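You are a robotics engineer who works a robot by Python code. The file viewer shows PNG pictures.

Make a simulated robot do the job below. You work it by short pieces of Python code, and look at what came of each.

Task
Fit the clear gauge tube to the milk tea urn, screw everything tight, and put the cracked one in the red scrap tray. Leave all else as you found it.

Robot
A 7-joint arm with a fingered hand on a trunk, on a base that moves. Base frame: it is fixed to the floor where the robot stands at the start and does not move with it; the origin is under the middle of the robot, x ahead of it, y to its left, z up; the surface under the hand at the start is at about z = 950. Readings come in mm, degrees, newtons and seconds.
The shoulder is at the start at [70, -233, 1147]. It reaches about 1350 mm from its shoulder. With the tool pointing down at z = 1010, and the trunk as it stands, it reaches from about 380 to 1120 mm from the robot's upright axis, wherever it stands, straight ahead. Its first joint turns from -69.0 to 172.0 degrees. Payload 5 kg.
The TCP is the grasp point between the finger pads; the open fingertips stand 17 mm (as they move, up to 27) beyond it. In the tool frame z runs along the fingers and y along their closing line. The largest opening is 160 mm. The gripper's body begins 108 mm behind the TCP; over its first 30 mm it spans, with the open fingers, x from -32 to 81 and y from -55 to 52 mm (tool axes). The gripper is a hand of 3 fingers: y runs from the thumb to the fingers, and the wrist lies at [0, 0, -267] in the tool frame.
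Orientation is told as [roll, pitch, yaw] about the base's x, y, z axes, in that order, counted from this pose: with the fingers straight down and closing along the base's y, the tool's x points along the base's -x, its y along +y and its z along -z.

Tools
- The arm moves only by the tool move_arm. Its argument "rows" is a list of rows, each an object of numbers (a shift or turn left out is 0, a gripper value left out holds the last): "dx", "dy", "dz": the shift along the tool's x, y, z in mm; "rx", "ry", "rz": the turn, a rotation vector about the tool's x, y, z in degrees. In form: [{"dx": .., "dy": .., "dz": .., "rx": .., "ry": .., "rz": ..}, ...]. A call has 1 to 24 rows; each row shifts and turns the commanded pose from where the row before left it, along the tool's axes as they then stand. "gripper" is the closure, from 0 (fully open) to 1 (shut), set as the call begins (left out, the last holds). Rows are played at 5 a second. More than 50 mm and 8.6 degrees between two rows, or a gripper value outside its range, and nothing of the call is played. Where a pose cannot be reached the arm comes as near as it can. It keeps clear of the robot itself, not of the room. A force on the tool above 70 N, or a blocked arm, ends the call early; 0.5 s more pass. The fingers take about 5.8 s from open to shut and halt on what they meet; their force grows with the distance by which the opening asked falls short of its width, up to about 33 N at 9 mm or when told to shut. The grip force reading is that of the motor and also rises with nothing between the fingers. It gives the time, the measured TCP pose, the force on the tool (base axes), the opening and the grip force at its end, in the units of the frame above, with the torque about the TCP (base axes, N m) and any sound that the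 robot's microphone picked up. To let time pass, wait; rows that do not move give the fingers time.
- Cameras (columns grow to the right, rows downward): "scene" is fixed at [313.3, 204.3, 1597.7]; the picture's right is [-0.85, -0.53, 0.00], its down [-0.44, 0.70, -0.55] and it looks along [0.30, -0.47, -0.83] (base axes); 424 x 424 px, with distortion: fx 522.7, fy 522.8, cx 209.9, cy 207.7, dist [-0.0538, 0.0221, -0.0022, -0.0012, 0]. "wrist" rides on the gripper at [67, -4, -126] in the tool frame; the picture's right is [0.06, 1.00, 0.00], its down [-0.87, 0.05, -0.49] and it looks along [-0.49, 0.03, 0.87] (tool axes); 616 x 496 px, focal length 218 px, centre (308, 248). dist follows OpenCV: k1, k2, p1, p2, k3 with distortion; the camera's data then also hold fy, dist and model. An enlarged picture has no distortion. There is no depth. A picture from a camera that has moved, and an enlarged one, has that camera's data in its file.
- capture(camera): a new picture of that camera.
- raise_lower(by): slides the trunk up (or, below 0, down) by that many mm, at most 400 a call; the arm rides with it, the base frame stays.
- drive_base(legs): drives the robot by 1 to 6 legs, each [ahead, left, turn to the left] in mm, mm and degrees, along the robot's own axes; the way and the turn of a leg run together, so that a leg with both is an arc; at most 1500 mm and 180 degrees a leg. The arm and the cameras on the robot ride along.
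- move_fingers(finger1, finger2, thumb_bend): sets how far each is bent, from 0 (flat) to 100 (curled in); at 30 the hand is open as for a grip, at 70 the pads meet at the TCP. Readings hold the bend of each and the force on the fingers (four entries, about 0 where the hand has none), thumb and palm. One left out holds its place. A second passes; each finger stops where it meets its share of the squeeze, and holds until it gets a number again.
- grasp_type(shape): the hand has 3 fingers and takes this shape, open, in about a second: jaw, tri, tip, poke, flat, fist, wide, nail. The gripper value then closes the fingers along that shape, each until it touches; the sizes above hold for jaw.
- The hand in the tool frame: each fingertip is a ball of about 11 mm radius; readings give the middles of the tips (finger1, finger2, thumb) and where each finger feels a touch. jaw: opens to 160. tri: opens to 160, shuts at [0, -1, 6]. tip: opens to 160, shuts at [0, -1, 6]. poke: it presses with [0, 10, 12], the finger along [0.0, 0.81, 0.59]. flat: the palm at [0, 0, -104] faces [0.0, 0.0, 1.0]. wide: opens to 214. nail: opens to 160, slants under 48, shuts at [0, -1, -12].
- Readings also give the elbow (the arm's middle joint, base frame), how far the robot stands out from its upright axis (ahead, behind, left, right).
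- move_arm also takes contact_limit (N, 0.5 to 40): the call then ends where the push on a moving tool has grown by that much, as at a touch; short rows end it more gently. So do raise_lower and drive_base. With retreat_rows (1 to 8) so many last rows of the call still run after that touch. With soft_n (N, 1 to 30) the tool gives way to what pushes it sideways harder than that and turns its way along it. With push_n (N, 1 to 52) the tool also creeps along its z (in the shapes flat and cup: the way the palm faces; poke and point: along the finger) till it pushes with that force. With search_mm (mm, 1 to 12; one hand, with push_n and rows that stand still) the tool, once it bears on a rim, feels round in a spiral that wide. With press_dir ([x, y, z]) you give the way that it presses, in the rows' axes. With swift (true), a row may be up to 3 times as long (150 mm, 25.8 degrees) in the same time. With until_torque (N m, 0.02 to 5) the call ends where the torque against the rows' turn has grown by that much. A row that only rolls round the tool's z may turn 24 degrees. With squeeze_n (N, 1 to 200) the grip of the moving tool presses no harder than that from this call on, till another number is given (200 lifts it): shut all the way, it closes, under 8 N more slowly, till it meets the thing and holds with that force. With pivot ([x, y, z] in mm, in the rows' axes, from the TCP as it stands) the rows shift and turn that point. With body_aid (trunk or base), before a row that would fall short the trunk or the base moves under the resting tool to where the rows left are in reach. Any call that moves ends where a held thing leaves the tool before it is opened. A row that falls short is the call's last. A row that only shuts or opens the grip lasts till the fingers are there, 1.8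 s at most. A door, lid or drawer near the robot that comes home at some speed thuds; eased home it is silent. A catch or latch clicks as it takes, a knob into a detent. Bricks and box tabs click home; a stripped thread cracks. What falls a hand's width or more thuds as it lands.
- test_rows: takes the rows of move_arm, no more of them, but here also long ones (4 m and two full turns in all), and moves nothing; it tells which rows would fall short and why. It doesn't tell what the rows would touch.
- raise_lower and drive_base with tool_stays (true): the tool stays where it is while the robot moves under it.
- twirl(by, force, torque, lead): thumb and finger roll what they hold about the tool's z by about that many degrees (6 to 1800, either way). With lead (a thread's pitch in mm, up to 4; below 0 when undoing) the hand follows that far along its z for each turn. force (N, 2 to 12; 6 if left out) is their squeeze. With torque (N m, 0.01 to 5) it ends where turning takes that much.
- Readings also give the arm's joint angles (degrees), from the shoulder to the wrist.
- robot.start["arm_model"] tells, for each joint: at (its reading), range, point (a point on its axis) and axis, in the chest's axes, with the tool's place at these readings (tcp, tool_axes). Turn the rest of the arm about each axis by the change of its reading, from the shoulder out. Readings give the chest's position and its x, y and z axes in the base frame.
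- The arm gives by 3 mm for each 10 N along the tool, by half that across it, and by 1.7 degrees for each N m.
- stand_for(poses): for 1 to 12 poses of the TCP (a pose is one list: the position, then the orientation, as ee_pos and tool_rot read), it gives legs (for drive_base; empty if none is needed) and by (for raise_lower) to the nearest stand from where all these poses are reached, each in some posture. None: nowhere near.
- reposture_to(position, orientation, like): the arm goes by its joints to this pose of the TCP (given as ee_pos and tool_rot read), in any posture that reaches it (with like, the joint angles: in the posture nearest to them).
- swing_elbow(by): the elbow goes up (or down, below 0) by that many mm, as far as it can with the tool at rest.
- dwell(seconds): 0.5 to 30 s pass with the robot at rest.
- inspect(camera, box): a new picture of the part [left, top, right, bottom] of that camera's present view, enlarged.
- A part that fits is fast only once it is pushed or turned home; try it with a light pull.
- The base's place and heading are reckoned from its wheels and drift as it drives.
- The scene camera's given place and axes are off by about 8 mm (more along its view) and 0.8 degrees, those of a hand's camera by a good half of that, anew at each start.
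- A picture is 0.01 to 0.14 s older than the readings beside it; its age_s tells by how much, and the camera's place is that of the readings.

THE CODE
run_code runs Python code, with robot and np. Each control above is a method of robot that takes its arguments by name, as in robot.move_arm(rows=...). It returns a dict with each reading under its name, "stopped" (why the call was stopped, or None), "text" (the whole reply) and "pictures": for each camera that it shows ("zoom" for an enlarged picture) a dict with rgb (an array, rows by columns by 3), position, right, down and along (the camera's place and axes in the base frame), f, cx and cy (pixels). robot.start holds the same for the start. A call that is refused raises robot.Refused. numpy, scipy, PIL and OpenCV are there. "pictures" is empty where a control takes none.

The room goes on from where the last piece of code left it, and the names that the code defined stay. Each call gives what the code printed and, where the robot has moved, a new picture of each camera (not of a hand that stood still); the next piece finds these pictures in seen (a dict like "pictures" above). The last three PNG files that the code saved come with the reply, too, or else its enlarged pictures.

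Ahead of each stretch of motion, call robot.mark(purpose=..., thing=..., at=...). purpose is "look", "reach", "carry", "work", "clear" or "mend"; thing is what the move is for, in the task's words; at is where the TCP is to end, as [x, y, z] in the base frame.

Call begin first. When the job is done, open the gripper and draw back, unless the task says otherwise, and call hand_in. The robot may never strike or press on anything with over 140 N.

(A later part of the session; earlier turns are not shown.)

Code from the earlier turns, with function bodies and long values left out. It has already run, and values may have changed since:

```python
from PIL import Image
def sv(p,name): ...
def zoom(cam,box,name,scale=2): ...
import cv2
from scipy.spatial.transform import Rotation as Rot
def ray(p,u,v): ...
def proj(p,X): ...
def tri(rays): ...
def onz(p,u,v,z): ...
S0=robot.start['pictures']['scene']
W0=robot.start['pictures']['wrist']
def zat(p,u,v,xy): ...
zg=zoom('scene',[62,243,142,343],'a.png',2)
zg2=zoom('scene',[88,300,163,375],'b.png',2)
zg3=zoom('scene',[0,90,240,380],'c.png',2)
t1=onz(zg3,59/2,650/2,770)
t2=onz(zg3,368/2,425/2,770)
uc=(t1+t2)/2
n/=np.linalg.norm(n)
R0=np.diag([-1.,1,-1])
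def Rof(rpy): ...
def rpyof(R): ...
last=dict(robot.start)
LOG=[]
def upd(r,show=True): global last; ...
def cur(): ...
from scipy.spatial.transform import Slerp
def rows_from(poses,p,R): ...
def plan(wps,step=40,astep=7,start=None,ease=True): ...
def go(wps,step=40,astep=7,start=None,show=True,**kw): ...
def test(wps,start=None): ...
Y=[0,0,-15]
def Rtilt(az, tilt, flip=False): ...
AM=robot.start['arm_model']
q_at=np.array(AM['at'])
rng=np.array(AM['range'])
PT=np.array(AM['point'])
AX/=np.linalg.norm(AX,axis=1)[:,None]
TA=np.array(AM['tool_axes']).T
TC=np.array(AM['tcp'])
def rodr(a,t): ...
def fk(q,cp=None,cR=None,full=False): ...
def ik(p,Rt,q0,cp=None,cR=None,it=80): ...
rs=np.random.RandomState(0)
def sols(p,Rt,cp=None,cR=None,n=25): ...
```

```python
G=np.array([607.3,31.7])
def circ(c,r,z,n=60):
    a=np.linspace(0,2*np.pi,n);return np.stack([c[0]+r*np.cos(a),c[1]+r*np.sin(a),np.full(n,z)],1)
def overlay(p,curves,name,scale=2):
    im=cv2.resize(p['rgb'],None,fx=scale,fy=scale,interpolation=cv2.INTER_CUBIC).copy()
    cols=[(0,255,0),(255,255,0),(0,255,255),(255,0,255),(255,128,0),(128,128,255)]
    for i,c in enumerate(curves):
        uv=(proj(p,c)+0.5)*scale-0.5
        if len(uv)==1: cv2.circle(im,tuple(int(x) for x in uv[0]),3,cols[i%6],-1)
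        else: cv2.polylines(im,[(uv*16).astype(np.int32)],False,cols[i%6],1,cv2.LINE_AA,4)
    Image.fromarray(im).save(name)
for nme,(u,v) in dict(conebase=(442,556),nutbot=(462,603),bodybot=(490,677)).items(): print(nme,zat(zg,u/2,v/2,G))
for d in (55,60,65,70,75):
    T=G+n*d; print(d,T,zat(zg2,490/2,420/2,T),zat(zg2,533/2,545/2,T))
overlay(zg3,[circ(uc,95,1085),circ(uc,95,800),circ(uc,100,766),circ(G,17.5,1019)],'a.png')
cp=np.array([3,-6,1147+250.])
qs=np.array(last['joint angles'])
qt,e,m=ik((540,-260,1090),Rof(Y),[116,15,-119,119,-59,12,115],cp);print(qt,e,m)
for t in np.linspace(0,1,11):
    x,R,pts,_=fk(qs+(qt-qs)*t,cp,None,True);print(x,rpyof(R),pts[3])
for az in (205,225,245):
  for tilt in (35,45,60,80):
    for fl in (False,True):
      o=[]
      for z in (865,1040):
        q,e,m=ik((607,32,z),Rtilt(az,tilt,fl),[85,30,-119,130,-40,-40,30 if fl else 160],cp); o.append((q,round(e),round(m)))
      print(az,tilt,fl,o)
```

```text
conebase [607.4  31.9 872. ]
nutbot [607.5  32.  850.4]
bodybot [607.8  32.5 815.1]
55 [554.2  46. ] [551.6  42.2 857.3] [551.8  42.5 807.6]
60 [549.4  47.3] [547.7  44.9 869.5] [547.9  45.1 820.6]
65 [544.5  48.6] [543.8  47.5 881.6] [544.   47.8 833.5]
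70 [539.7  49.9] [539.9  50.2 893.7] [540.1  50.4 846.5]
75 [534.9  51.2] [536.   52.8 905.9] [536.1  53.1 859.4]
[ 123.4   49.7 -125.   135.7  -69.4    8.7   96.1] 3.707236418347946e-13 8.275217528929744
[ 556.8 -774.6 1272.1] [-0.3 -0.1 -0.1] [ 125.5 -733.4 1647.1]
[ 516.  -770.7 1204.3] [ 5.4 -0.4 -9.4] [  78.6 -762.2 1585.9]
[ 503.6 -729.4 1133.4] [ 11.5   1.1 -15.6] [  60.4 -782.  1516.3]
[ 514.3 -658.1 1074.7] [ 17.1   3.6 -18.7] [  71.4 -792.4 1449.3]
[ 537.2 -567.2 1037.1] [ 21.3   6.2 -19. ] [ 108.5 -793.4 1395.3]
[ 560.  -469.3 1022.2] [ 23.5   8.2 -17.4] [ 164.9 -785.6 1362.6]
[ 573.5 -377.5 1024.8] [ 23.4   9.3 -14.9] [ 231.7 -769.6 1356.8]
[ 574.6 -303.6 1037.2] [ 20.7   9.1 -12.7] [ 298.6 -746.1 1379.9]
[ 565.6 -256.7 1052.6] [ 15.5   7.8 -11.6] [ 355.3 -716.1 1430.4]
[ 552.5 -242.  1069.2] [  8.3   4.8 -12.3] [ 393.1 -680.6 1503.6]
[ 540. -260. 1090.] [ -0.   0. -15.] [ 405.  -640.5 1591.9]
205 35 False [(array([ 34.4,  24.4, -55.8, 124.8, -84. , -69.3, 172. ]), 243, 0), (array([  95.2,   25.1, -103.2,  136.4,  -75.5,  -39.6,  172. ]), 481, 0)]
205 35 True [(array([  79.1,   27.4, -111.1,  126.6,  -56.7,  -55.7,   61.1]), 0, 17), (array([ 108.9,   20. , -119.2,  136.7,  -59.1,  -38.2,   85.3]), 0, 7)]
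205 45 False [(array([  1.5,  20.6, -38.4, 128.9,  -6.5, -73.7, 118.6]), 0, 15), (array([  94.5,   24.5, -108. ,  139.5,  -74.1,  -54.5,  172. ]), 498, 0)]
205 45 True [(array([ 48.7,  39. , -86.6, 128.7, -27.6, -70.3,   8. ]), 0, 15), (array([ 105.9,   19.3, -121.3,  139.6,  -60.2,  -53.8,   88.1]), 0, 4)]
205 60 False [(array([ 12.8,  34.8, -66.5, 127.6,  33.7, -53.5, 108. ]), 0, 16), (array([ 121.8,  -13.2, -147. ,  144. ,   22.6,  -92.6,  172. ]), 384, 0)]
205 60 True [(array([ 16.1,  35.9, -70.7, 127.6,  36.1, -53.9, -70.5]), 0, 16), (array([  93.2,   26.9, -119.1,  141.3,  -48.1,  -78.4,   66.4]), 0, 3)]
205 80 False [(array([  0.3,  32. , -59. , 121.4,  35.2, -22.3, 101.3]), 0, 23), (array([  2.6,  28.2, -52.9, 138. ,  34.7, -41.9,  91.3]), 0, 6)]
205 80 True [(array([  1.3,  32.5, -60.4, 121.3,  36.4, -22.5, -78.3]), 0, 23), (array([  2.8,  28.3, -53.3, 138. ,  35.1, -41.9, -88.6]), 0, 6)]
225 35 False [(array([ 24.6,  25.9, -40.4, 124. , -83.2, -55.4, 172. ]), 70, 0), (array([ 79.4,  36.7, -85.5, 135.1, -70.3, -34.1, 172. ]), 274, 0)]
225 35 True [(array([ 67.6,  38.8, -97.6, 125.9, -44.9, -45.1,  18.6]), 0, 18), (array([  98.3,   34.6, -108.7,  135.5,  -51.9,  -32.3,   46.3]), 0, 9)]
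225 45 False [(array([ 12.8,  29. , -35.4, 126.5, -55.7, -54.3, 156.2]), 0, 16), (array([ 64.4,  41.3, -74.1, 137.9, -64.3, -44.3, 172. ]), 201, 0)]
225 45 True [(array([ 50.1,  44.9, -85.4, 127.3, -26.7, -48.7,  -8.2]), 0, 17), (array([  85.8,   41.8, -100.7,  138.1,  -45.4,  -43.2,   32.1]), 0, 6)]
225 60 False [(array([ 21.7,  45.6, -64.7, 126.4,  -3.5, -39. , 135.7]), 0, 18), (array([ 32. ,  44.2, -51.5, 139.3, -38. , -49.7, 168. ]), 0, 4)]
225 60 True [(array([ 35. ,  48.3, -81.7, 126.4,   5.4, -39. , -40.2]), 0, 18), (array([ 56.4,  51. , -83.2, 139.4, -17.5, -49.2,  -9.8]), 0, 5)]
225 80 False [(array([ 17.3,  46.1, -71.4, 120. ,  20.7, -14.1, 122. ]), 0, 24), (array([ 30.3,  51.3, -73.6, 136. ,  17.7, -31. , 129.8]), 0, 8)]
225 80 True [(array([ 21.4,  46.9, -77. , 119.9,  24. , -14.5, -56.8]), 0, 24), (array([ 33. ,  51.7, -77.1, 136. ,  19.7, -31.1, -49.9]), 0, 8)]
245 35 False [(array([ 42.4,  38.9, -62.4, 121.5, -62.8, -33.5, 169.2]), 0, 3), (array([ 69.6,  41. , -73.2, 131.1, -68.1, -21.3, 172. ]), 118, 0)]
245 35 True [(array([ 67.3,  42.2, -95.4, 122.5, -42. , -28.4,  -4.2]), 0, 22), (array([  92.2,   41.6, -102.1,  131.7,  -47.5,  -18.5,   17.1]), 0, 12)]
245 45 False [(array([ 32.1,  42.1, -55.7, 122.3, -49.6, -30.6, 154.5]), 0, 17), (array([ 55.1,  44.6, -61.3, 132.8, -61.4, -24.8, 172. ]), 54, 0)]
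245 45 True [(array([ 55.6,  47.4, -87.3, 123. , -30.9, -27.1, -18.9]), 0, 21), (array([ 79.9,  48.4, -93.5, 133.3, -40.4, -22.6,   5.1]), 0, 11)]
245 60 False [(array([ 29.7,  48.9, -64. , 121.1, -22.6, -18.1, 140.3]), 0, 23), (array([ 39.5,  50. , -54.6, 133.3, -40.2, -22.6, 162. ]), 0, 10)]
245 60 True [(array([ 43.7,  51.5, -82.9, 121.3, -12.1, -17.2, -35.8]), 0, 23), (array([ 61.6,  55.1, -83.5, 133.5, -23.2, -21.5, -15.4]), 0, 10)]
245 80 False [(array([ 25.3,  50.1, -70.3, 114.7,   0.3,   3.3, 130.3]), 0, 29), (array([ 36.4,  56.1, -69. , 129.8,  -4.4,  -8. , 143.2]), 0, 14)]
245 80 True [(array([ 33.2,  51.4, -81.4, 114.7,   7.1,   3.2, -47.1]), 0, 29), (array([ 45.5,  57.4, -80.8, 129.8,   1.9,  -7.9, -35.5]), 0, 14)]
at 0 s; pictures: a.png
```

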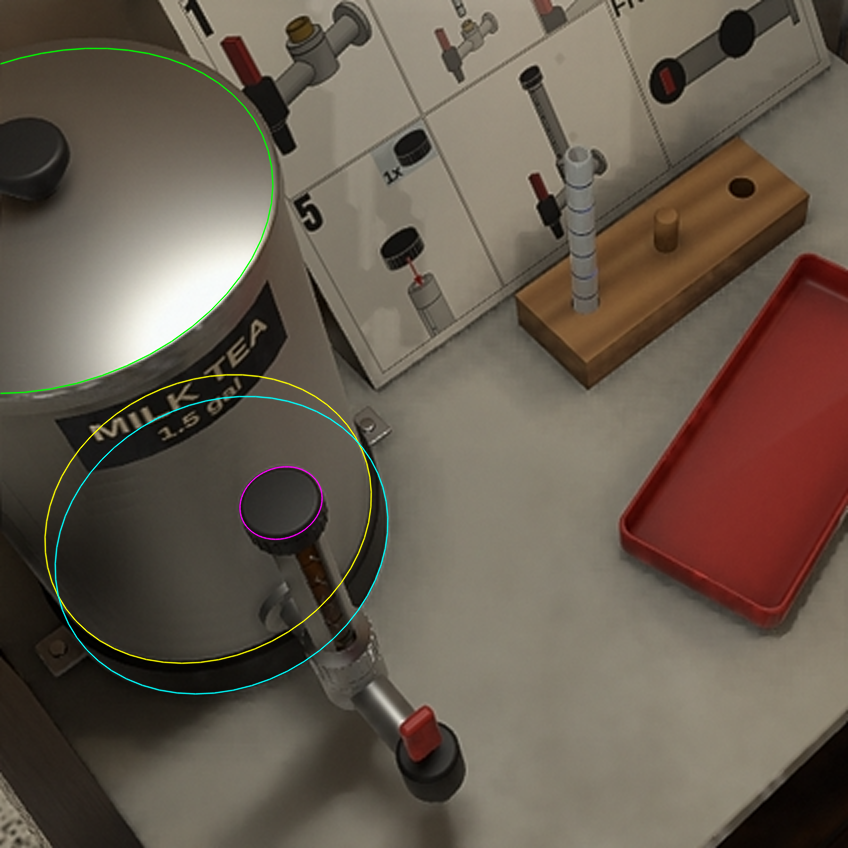

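```python
print(onz(W0,0,293,950),onz(W0,390,373,950))
robot.mark(purpose='reach',thing='gauge cap',at=[607,32,1012])
upd(robot.grasp_type(shape='tip'))
r=go([((540,-700,1050),[0,0,-3]),((545,-330,1050),Y)],gripper=0.6)
print(r['elbow'],r['chest position'],r['robot x, y, heading'])
W1=r['pictures']['wrist'];P1=cur()
```

```text
[  680.8 -1124.9   950. ] [ 806.3 -643.4  950. ]
{'stopped': None, 'clock': 0.9, 'ee_pos': [559.1, -782.9, 1014.8], 'tool_rot': [0.1, 0.1, 0.0], 'wrist_force': [0.6, -0.1, 0.3], 'moment': [-0.01, 0.02, -0.03], 'gripper_width': 159.8, 'grip_force': 0.1, 'fingertips': [[14.9, 90.3, 6.8], [-15.2, 90.4, 7.1], [0.2, -92.5, 5.8]], 'finger forces': [0.1, 0.0, 0.1, 0.0, 0.0, 0.0], 'joint angles': [-4.1, 116.7, 0.8, 94.8, -83.8, 26.0, 7.5]}
  | 
{'stopped': None, 'clock': 4.6, 'ee_pos': [544.0, -326.1, 1050.5], 'tool_rot': [-0.1, 0.0, -15.3], 'wrist_force': [-1.0, -0.6, -0.3], 'moment': [0.02, -0.01, -0.03], 'gripper_width': 63.2, 'grip_force': 0.0, 'fingertips': [[15.7, 41.8, 6.8], [-15.1, 42.0, 6.4], [0.1, -44.0, 6.2]], 'finger forces': [0.0, 0.0, 0.1, 0.0, 0.0, 0.0], 'joint angles': [-17.9, 136.1, 32.5, 131.0, -62.8, 35.4, 85.5]}
  | joints allow a turn about the tool's z of: [80.0, -260.0]
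[228.2, -608.7, 1536.5] [3.8, -5.8, 1145.8] [-1.9, 3.1, 0.1]
Traceback (most recent call last):
  File "code10", line 6, in <module>
    W1=r['pictures']['wrist'];P1=cur()
       ~~~~~~~~~~~~~^^^^^^^^^
KeyError: 'wrist'
at 5 s; pictures: scene, wrist
```

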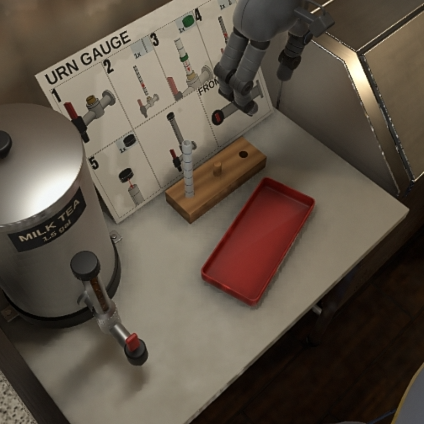

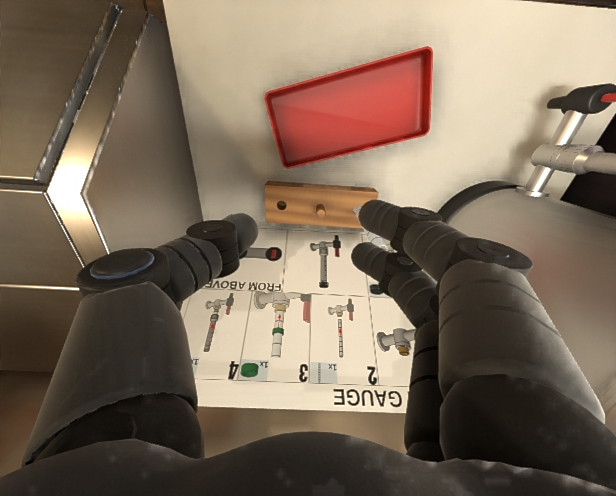

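```python
W1=seen['wrist'];P1=cur();S1=seen['scene']
print({k:v for k,v in W1.items() if k!='rgb'})
w1a=zoom('wrist',[250,165,390,277],'a.png',1.5)
w1b=zoom('wrist',[476,80,616,215],'b.png',1.5)
w1c=robot.inspect(camera='wrist',box=[190,220,430,412])['pictures']['zoom']
w1d=robot.inspect(camera='wrist',box=[250,30,450,190])['pictures']['zoom']
s1=zoom('scene',[200,0,340,140],'c.png',2)
ft=np.array(last['fingertips'])@P1[1].T+P1[0]
overlay(s1,[x[None] for x in ft],'c.png')
```

```text
{'position': array([ 478.7, -312.4, 1177.9]), 'right': array([ 0.2,  1. , -0. ]), 'down': array([ 0.9, -0.2,  0.5]), 'along': array([ 0.5, -0.1, -0.9]), 'f': 217.6, 'cx': 308.0, 'cy': 248.0, 'age_s': 0.027}
at 5 s; pictures: a.png, b.png, c.png
```

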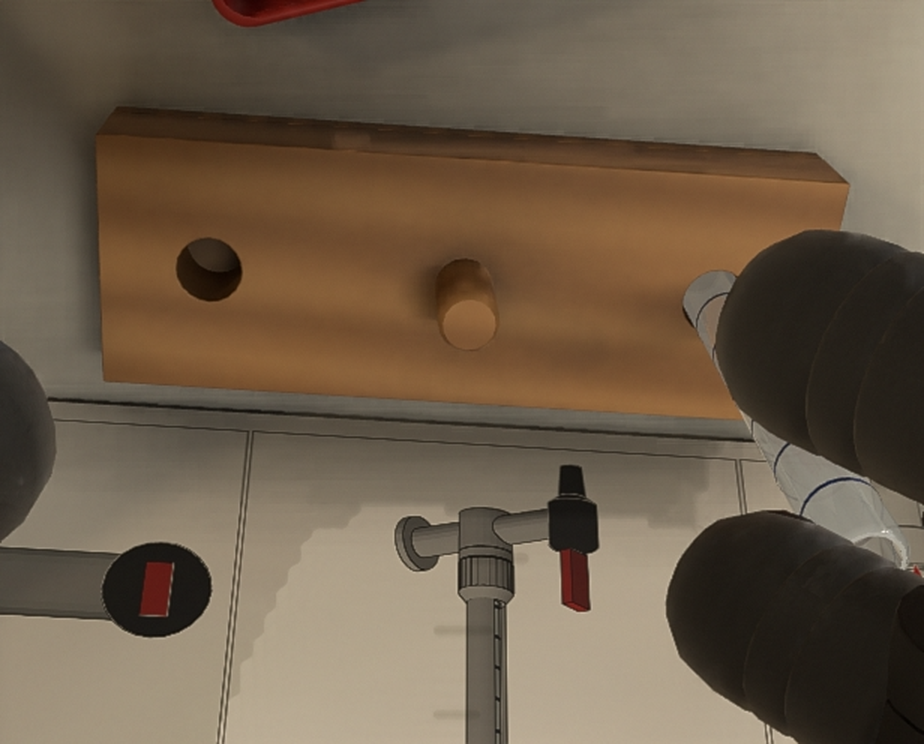

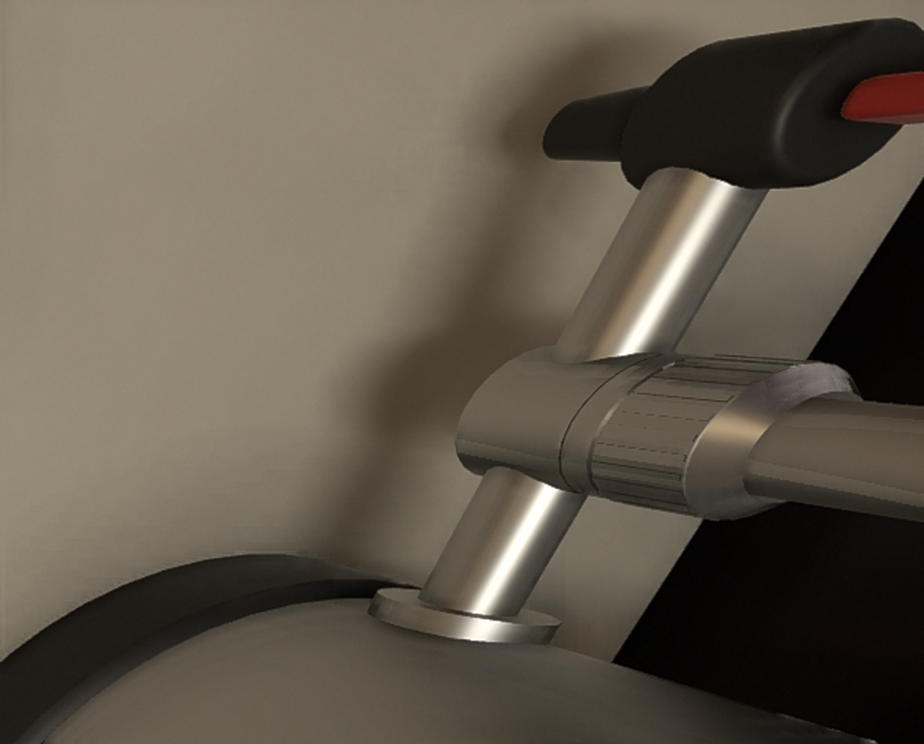

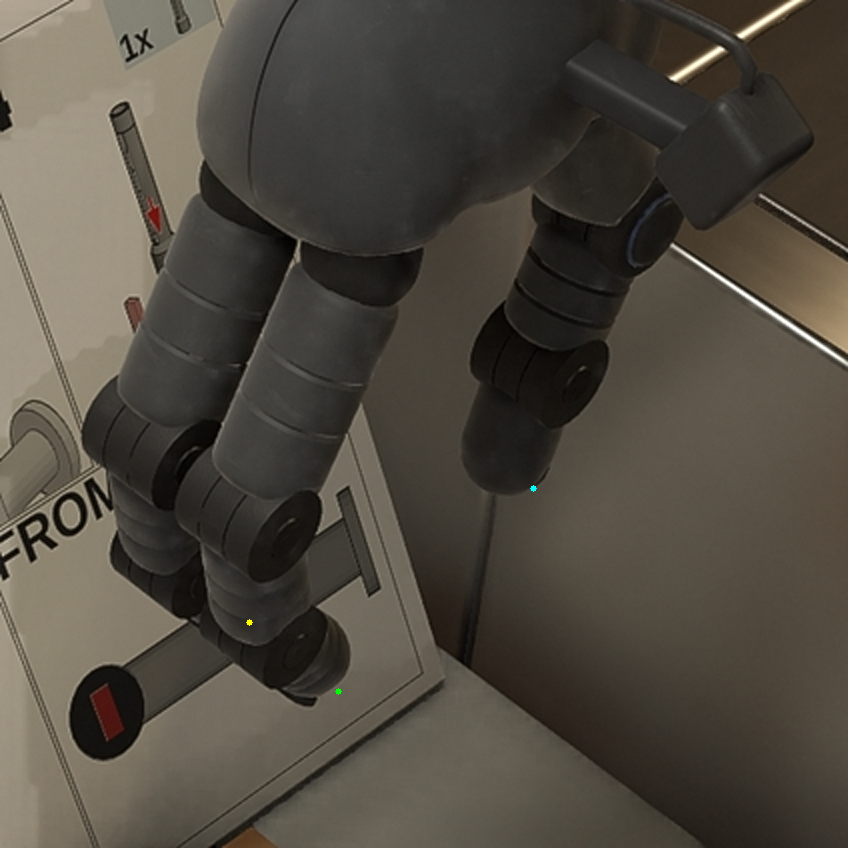

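```python
qs=np.array(last['joint angles'])
for tgt in [(560,-40,1100),(570,40,1100)]:
    qt,e,m=ik(tgt,Rof(Y),[134,15,-119,119,-59,32,115]);print(qt,e,m)
    for t in np.linspace(0,1,11):
        x,R,pts,_=fk(qs+(qt-qs)*t,None,None,True);print(x,rpyof(R),pts[3])
def grid(p,name,scale=2,box=None):
    im=p['rgb']
    if box: im=im[box[1]:box[3],box[0]:box[2]]
    Image.fromarray(im).resize((int(im.shape[1]*scale),int(im.shape[0]*scale)),Image.LANCZOS).save(name)
w1t=zoom('wrist',[180,185,284,269],'a.png',1.5)
w1f=zoom('wrist',[335,190,455,286],'b.png',1.5)
grid(w1c,'c.png',1.5)
```

```text
[ 143.7   25.5 -114.6  123.   -63.5   40.4  111.6] 3.4539135122730053e-13 20.525877449777596
[ 541.9 -320.3 1053.6] [ -0.5  -0.  -15.1] [ 230.2 -605.7 1536.2]
[ 527.9 -400.4 1076.9] [ 10.3  -0.7 -29.7] [ 117.2 -684.2 1478.3]
[ 516.4 -435.3 1068.8] [ 22.1   4.2 -38.4] [  50.4 -743.5 1380. ]
[ 522.8 -421.3 1048. ] [ 32.8  11.7 -39.8] [  42.9 -780.5 1268.3]
[ 544.1 -364.  1035.6] [ 41.4  18.5 -34.7] [  93.3 -793.5 1173.4]
[ 565.4 -277.  1041.2] [ 46.8  22.4 -25.4] [ 185.9 -782.1 1121. ]
[ 572.3 -179.4 1059.5] [ 47.1  23.2 -15.8] [ 295.  -747.7 1126.1]
[ 562.2  -91.8 1076.9] [41.  21.6 -8.9] [ 391.1 -692.7 1189.5]
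[ 546.5  -32.6 1083.4] [29.4 17.9 -6.6] [ 448.5 -620.7 1298.6]
[ 542.8  -14.  1084.2] [14.6 11.1 -9. ] [ 450.4 -535.5 1430.7]
[ 560.  -40. 1100.] [  0.   0. -15.] [ 392.6 -441.4 1558.4]
[ 142.    17.5 -112.6  117.7  -60.9   41.1  115.9] 2.9676482753112506e-13 23.07969916350237
[ 541.9 -320.3 1053.6] [ -0.5  -0.  -15.1] [ 230.2 -605.7 1536.2]
[ 532.7 -399.5 1077.6] [ 11.4  -0.3 -30.3] [ 117.9 -688.7 1471.9]
[ 526.7 -432.7 1069.8] [ 24.1   5.3 -39.1] [  55.1 -749.7 1366.5]
[ 539.3 -415.  1050.4] [ 35.4  13.7 -40.1] [  55.3 -784.9 1249.1]
[ 566.2 -351.  1041.4] [ 44.6  21.1 -34.1] [ 115.8 -792.7 1152. ]
[ 590.4 -254.1 1052.4] [ 50.4  25.3 -23.9] [ 218.7 -773.  1102.2]
[ 595.7 -144.1 1076.5] [ 50.4  26.2 -13.7] [ 335.5 -727.5 1114. ]
[ 579.8  -43.1 1096.6] [43.5 24.5 -7. ] [ 434.7 -659.5 1186.7]
[ 556.9   28.8 1100.7] [30.8 20.5 -5.4] [ 489.7 -573.4 1304.4]
[ 549.2   58.  1093.7] [15.  12.8 -8.7] [ 484.9 -474.1 1441.4]
[ 570.   40. 1100.] [ -0.   0. -15.] [ 418.7 -366.8 1568.4]
at 5 s; pictures: a.png, b.png, c.png
```

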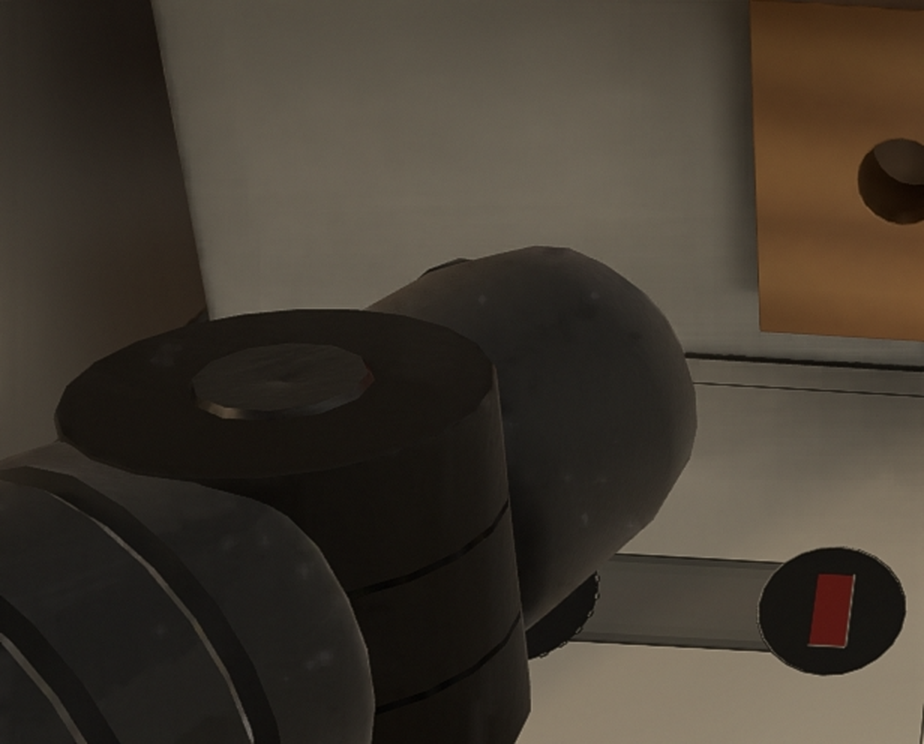

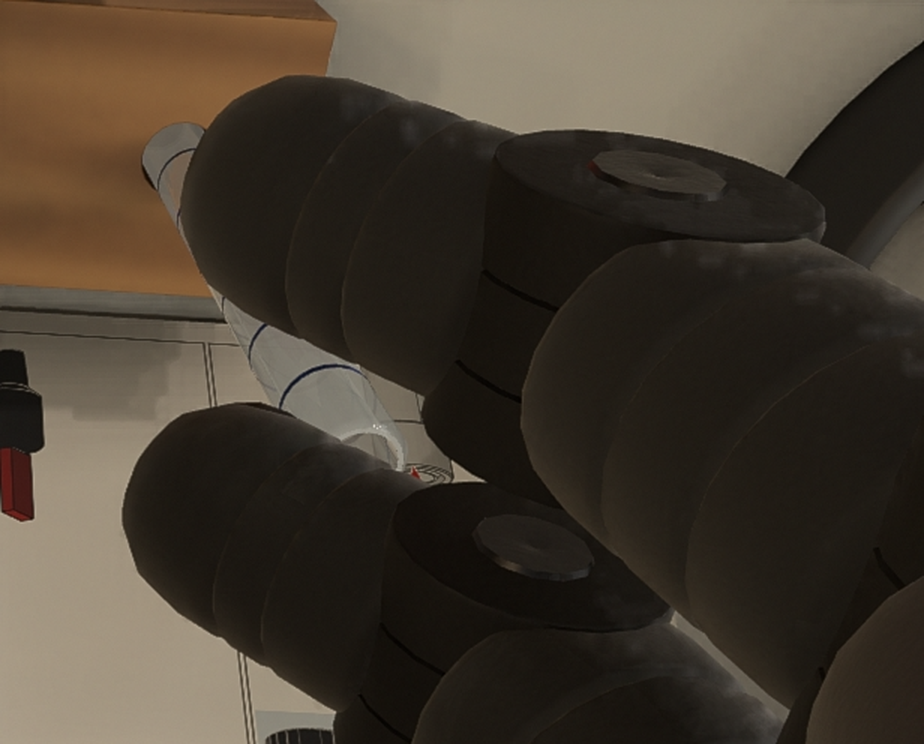

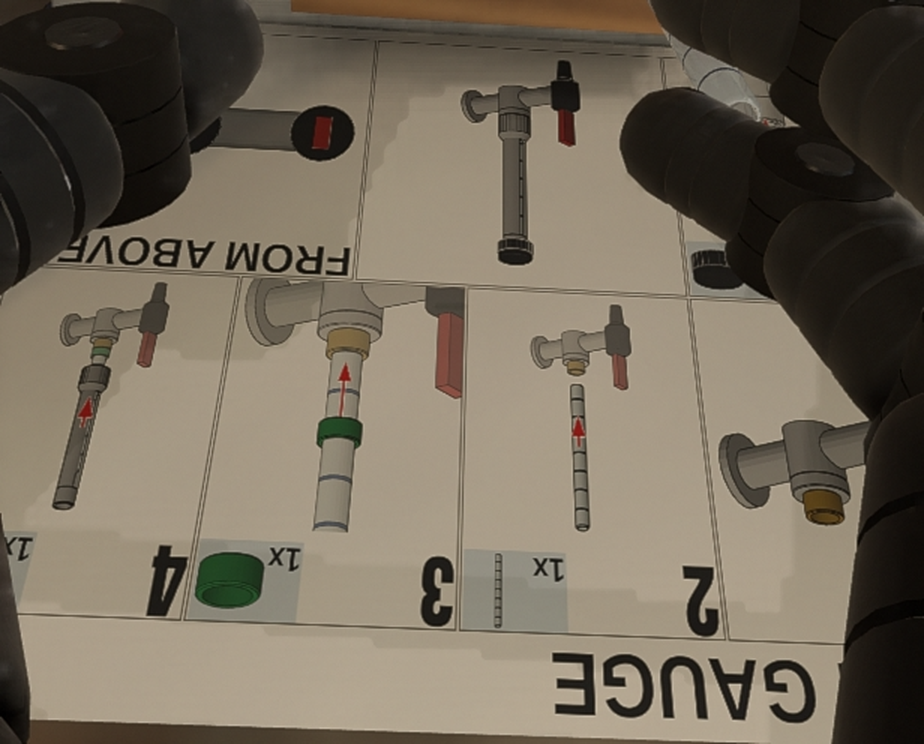

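```python
r=upd(robot.raise_lower(by=330,tool_stays=True));print(r['elbow'],r['chest position'],r['trunk travel left (down, up)'])
qs=np.array(last['joint angles'])
tgt=(555,-40,1100)
qt,e,m=ik(tgt,Rof(Y),[110,15,-119,119,-59,10,115]);print(qt,e,m)
for t in np.linspace(0,1,11):
    x,R,pts,_=fk(qs+(qt-qs)*t,None,None,True);print(x,rpyof(R),pts[3])
_=test([(tgt,Y),((600,32,1010),Y)])
```

```text
{'stopped': None, 'clock': 10.2, 'ee_pos': [545.5, -327.2, 1048.6], 'tool_rot': [-0.1, 0.1, -15.3], 'wrist_force': [0.5, -0.1, 0.1], 'moment': [-0.03, 0.01, -0.01], 'gripper_width': 63.2, 'grip_force': 0.1, 'fingertips': [[15.7, 41.8, 6.8], [-15.1, 42.0, 6.4], [0.1, -44.0, 6.2]], 'finger forces': [0.1, 0.1, 0.0, 0.0, 0.0, 0.1], 'joint angles': [-52.4, 136.4, 26.6, 132.2, -47.3, -1.4, 88.1]}
  | 
[419.1, -609.1, 1707.1] [6.6, -5.8, 1474.6] [-867.0, 73.0]
[ 113.1   22.2 -120.4  128.5  -60.5    4.2  116.7] 4.194344191991541e-13 15.496782277245444
[ 544.3 -321.8 1052.6] [ -0.4  -0.1 -15.1] [ 426.2 -606.3 1704.3]
[ 541.  -441.6 1092.7] [  1.8  -4.  -33.2] [ 296.4 -686.9 1720.6]
[ 513.2 -496.8 1093.3] [  8.1  -1.9 -48.3] [ 183.3 -746.8 1674.2]
[ 495.5 -482.  1064.2] [ 14.8   5.7 -57.7] [ 115.  -782.9 1581.7]
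[ 501.9 -406.7 1032.7] [ 20.6  15.6 -59.8] [ 107.9 -793.5 1471.5]
[ 522.  -292.1 1022.1] [ 25.6  24.4 -55. ] [ 162.3 -778.6 1376.1]
[ 535.5 -166.6 1036.4] [ 29.3  29.2 -44.9] [ 262.7 -739.8 1323.8]
[ 530.7  -60.  1060.9] [ 29.6  28.6 -33.3] [ 382.5 -679.8 1331.6]
[ 516.5    3.5 1077.1] [ 24.4  23.  -23.9] [ 490.7 -602.6 1401.4]
[ 517.5   10.3 1082.7] [ 13.9  13.4 -18. ] [ 559.6 -512.4 1520.8]
[ 555.  -40. 1100.] [ -0.   0. -15.] [ 571.2 -413.5 1666.4]
would fall short: row 1, 2 (row 1: joint 1, 2 at its end (1 is at the shoulder); short by 106.0 mm and 0.0 degrees; another posture of the arm reaches the last pose; with body_aid the robot looks for a place from which the rows are in reach)
fingertips at the last pose, as now bent (base frame): [[593.0, 76.0, 1004.0], [622.0, 69.0, 1004.0], [586.0, -11.0, 1006.0]]
at 10 s; pictures: scene, wrist
```

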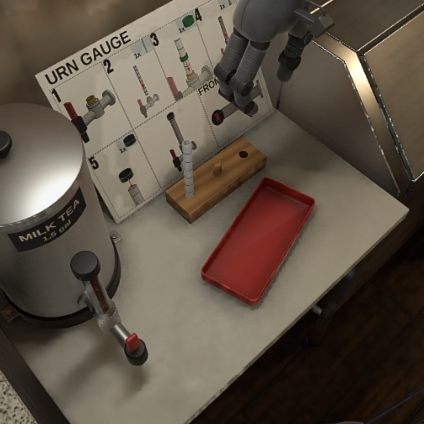

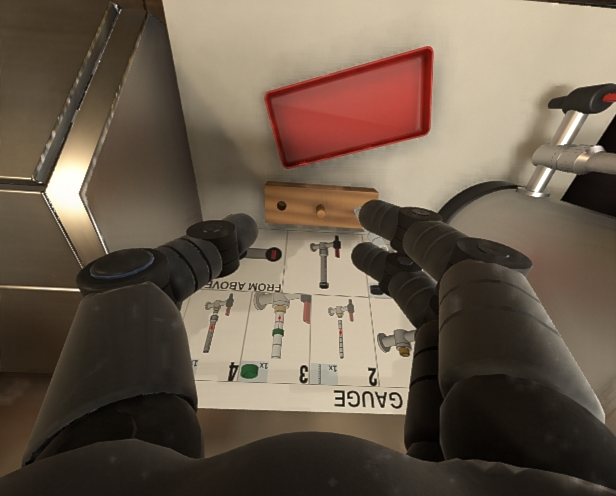

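```python
tgt=(560,40,1090)
qt,e,m=ik(tgt,Rof(Y),[110,15,-119,119,-59,10,115]);print(qt,e,m)
path=np.array([fk(qs+(qt-qs)*t)[0] for t in np.linspace(0,1,21)]);print(path.min(0),path.max(0))
assert path[:,2].min()>1010 and path[:,0].max()<580
r=upd(robot.reposture_to(position=list(tgt),orientation=Y,like=[float(x) for x in qt]));print(r['elbow'])
```

```text
[ 111.7   13.3 -118.7  123.2  -59.2    5.5  121. ] 4.1411822094935535e-13 20.801584952503305
[ 506.9 -495.9 1013. ] [ 560.    87.2 1093.7]
Traceback (most recent call last):
  File "code14", line 5, in <module>
    r=upd(robot.reposture_to(position=list(tgt),orientation=Y,like=[float(x) for x in qt]));print(r['elbow'])
          ~~~~~~~~~~~~~~~~~~^^^^^^^^^^^^^^^^^^^^^^^^^^^^^^^^^^^^^^^^^^^^^^^^^^^^^^^^^^^^^^
Refused: it found no way there; nothing moved
at 10 s; pictures: scene, wrist
```

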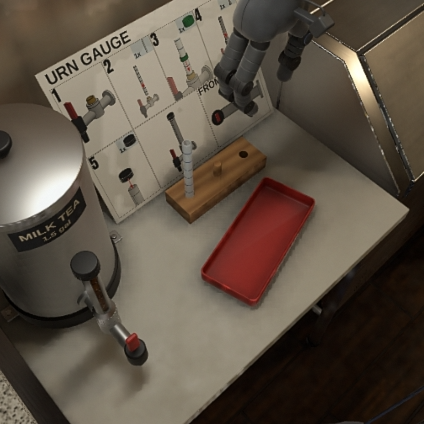

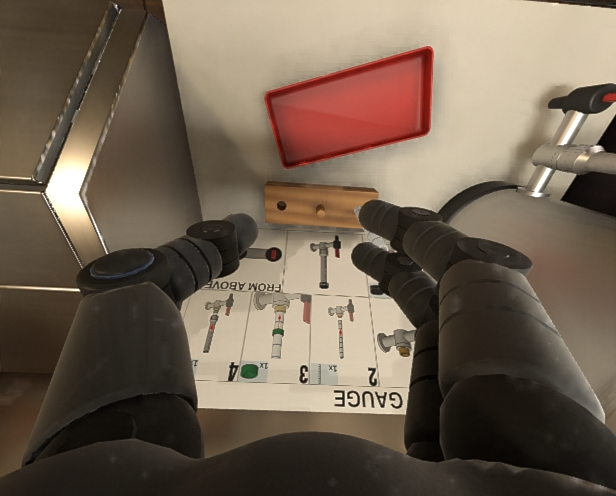

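```python
def dev(path):
    a,b=path[0],path[-1];t=np.clip((path-a)@(b-a)/((b-a)@(b-a)),0,1);return np.linalg.norm(path-a-t[:,None]*(b-a),axis=1).max()
done=False
for tgt in [(560,40,1120),(560,30,1150),(555,-40,1100),(570,-90,1100),(590,-130,1100),(600,-200,1100)]:
    qt,e,m=ik(tgt,Rof(Y),[110,15,-119,119,-59,10,115])
    path=np.array([fk(qs+(qt-qs)*t)[0] for t in np.linspace(0,1,21)]);print(tgt,qt,path.min(0),path.max(0),dev(path))
    if not(path[:,2].min()>1005 and path[:,0].max()<610): continue
    try:
        r=upd(robot.reposture_to(position=list(tgt),orientation=Y,like=[float(x) for x in qt]));print(r['elbow']);done=True;break
    except robot.Refused as ex: print(ex)
```

```text
(560, 40, 1120) [ 114.8   13.7 -118.1  124.   -58.9    8.4  121.6] [ 511.7 -492.2 1030.2] [ 564.8   88.2 1120. ] 176.39239342768192
it found no way there; nothing moved
(560, 30, 1150) [ 118.    15.1 -117.7  125.1  -58.7   11.2  121.5] [ 514.9 -489.  1047.7] [ 568.5   79.5 1150. ] 174.72023074256003
it found no way there; nothing moved
(555, -40, 1100) [ 113.1   22.2 -120.4  128.5  -60.5    4.2  116.7] [ 495.5 -497.9 1022.1] [ 555.    14.4 1100. ] 183.40443842271492
it found no way there; nothing moved
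(570, -90, 1100) [ 113.1   28.2 -121.5  128.7  -61.9    3.8  110.9] [ 489.4 -507.8 1019.4] [ 570.   -37.9 1100.3] 194.31697661520013
it found no way there; nothing moved
(590, -130, 1100) [ 113.1   32.8 -122.3  127.3  -63.2    4.1  105. ] [ 487.  -518.6 1014.9] [ 590.   -82.  1102.5] 205.26735995603383
it found no way there; nothing moved
(600, -200, 1100) [ 113.4   40.8 -123.4  127.1  -65.6    3.7   96.9] [ 480.3 -533.  1013. ] [ 600.  -156.5 1106.7] 221.06968068301754
{'stopped': None, 'clock': 24.1, 'ee_pos': [600.3, -199.5, 1100.0], 'tool_rot': [0.2, 0.0, -15.1], 'wrist_force': [0.8, -0.6, -0.1], 'moment': [-0.01, -0.01, -0.01], 'gripper_width': 63.3, 'grip_force': 0.0, 'fingertips': [[15.7, 41.8, 6.8], [-15.1, 42.0, 6.4], [0.1, -44.0, 6.2]], 'finger forces': [0.1, 0.0, 0.0, 0.0, 0.1, 0.0], 'joint angles': [111.7, 41.0, -120.7, 127.3, -67.6, 3.2, 97.7]}
  | 
[494.8, -574.4, 1625.3]
at 24 s; pictures: scene, wrist
```

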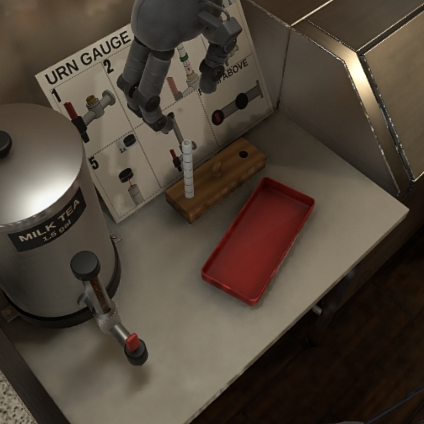

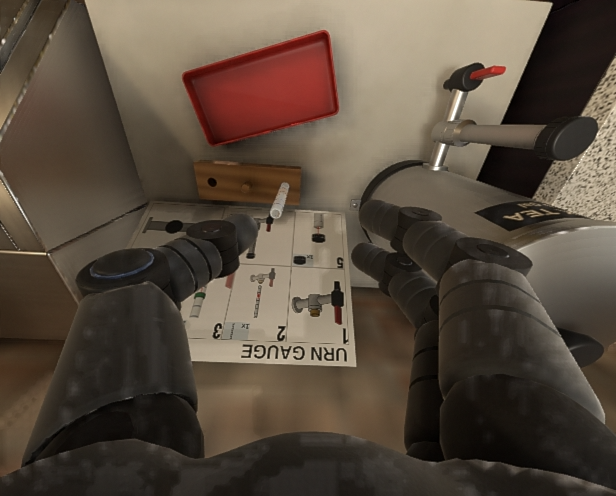

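```python
W2=seen['wrist'];P2=cur();S2=seen['scene'];F2=np.array(last['fingertips'])
w2a=zoom('wrist',[188,140,308,236],'a.png',1.5)
w2b=zoom('wrist',[425,55,605,200],'b.png',1.5)
w2c=robot.inspect(camera='wrist',box=[130,190,370,383])['pictures']['zoom']
w2d=robot.inspect(camera='wrist',box=[510,95,613,178])['pictures']['zoom']
w2e=robot.inspect(camera='wrist',box=[410,90,513,173])['pictures']['zoom']
s2=zoom('scene',[110,10,250,150],'c.png',2)
```

```text
at 24 s; pictures: a.png, b.png, c.png
```

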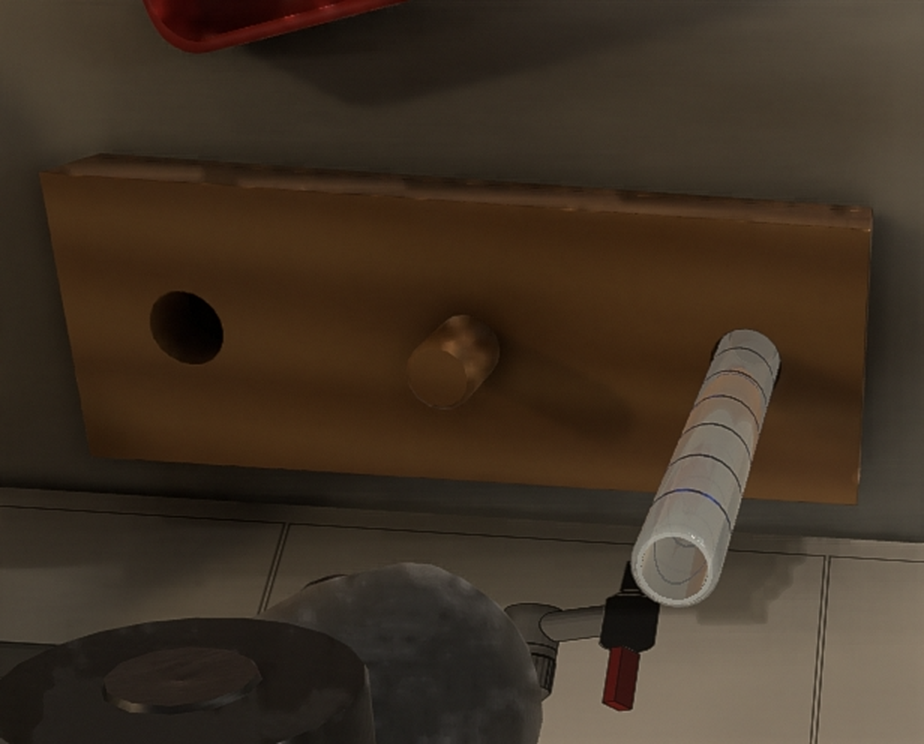

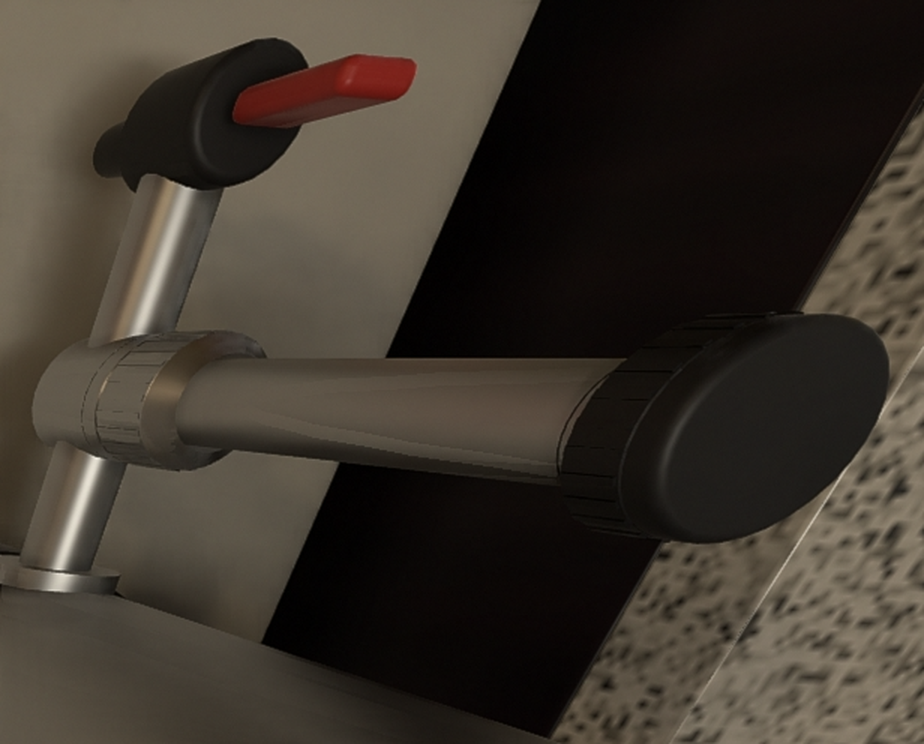

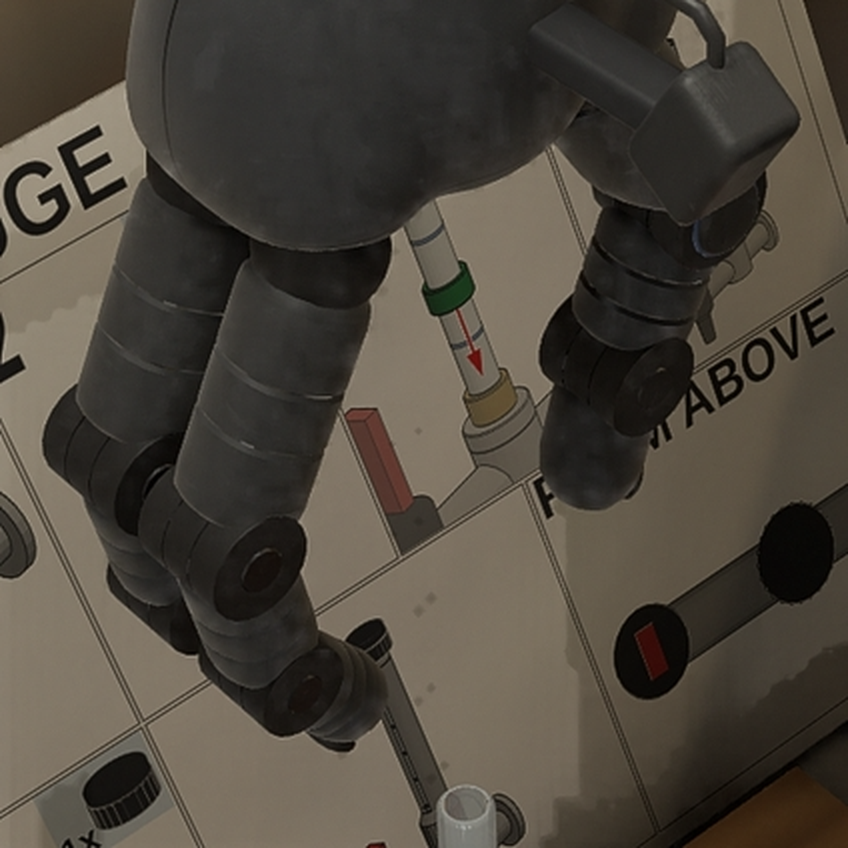

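```python
print(tri([ray(w2b,772/1.5,428/1.5),ray(zg,276/2,167/2)]))
r=go([((572,40,1070),Y)])
W3=robot.capture(camera='wrist')['pictures']['wrist'];P3=cur();F3=np.array(last['fingertips'])
w3a=zoom('wrist',[235,120,385,290],'a.png',1.5)
w3b=zoom('wrist',[0,40,240,234],'b.png',1.5)
s3=zoom('scene',[20,200,170,350],'c.png',2)
```

```text
(array([ 594.9,   33.5, 1025.7]), [8.018689543825177, 8.018689543825362])
{'stopped': 'stopped in row 7: the arm was blocked; the commanded pose is now the measured one', 'clock': 25.8, 'ee_pos': [578.8, -43.4, 1077.9], 'tool_rot': [-0.4, 0.2, -15.1], 'wrist_force': [0.5, -0.1, 0.3], 'moment': [-0.02, -0.03, -0.01], 'gripper_width': 63.3, 'grip_force': 0.0, 'fingertips': [[15.7, 41.8, 6.8], [-15.1, 42.0, 6.4], [0.1, -44.0, 6.2]], 'finger forces': [0.0, 0.1, 0.0, 0.1, 0.0, 0.1], 'joint angles': [106.8, 23.5, -115.8, 124.7, -66.3, 2.3, 113.2]}
  | joints allow a turn about the tool's z of: [60.0, -290.0] | the forearm leant on something, up to 25 N | stops so far: 1 | stopped in row 7: the arm was blocked; the commanded pose is now the measured one
at 26 s; pictures: scene, wrist, a.png, b.png, c.png
```

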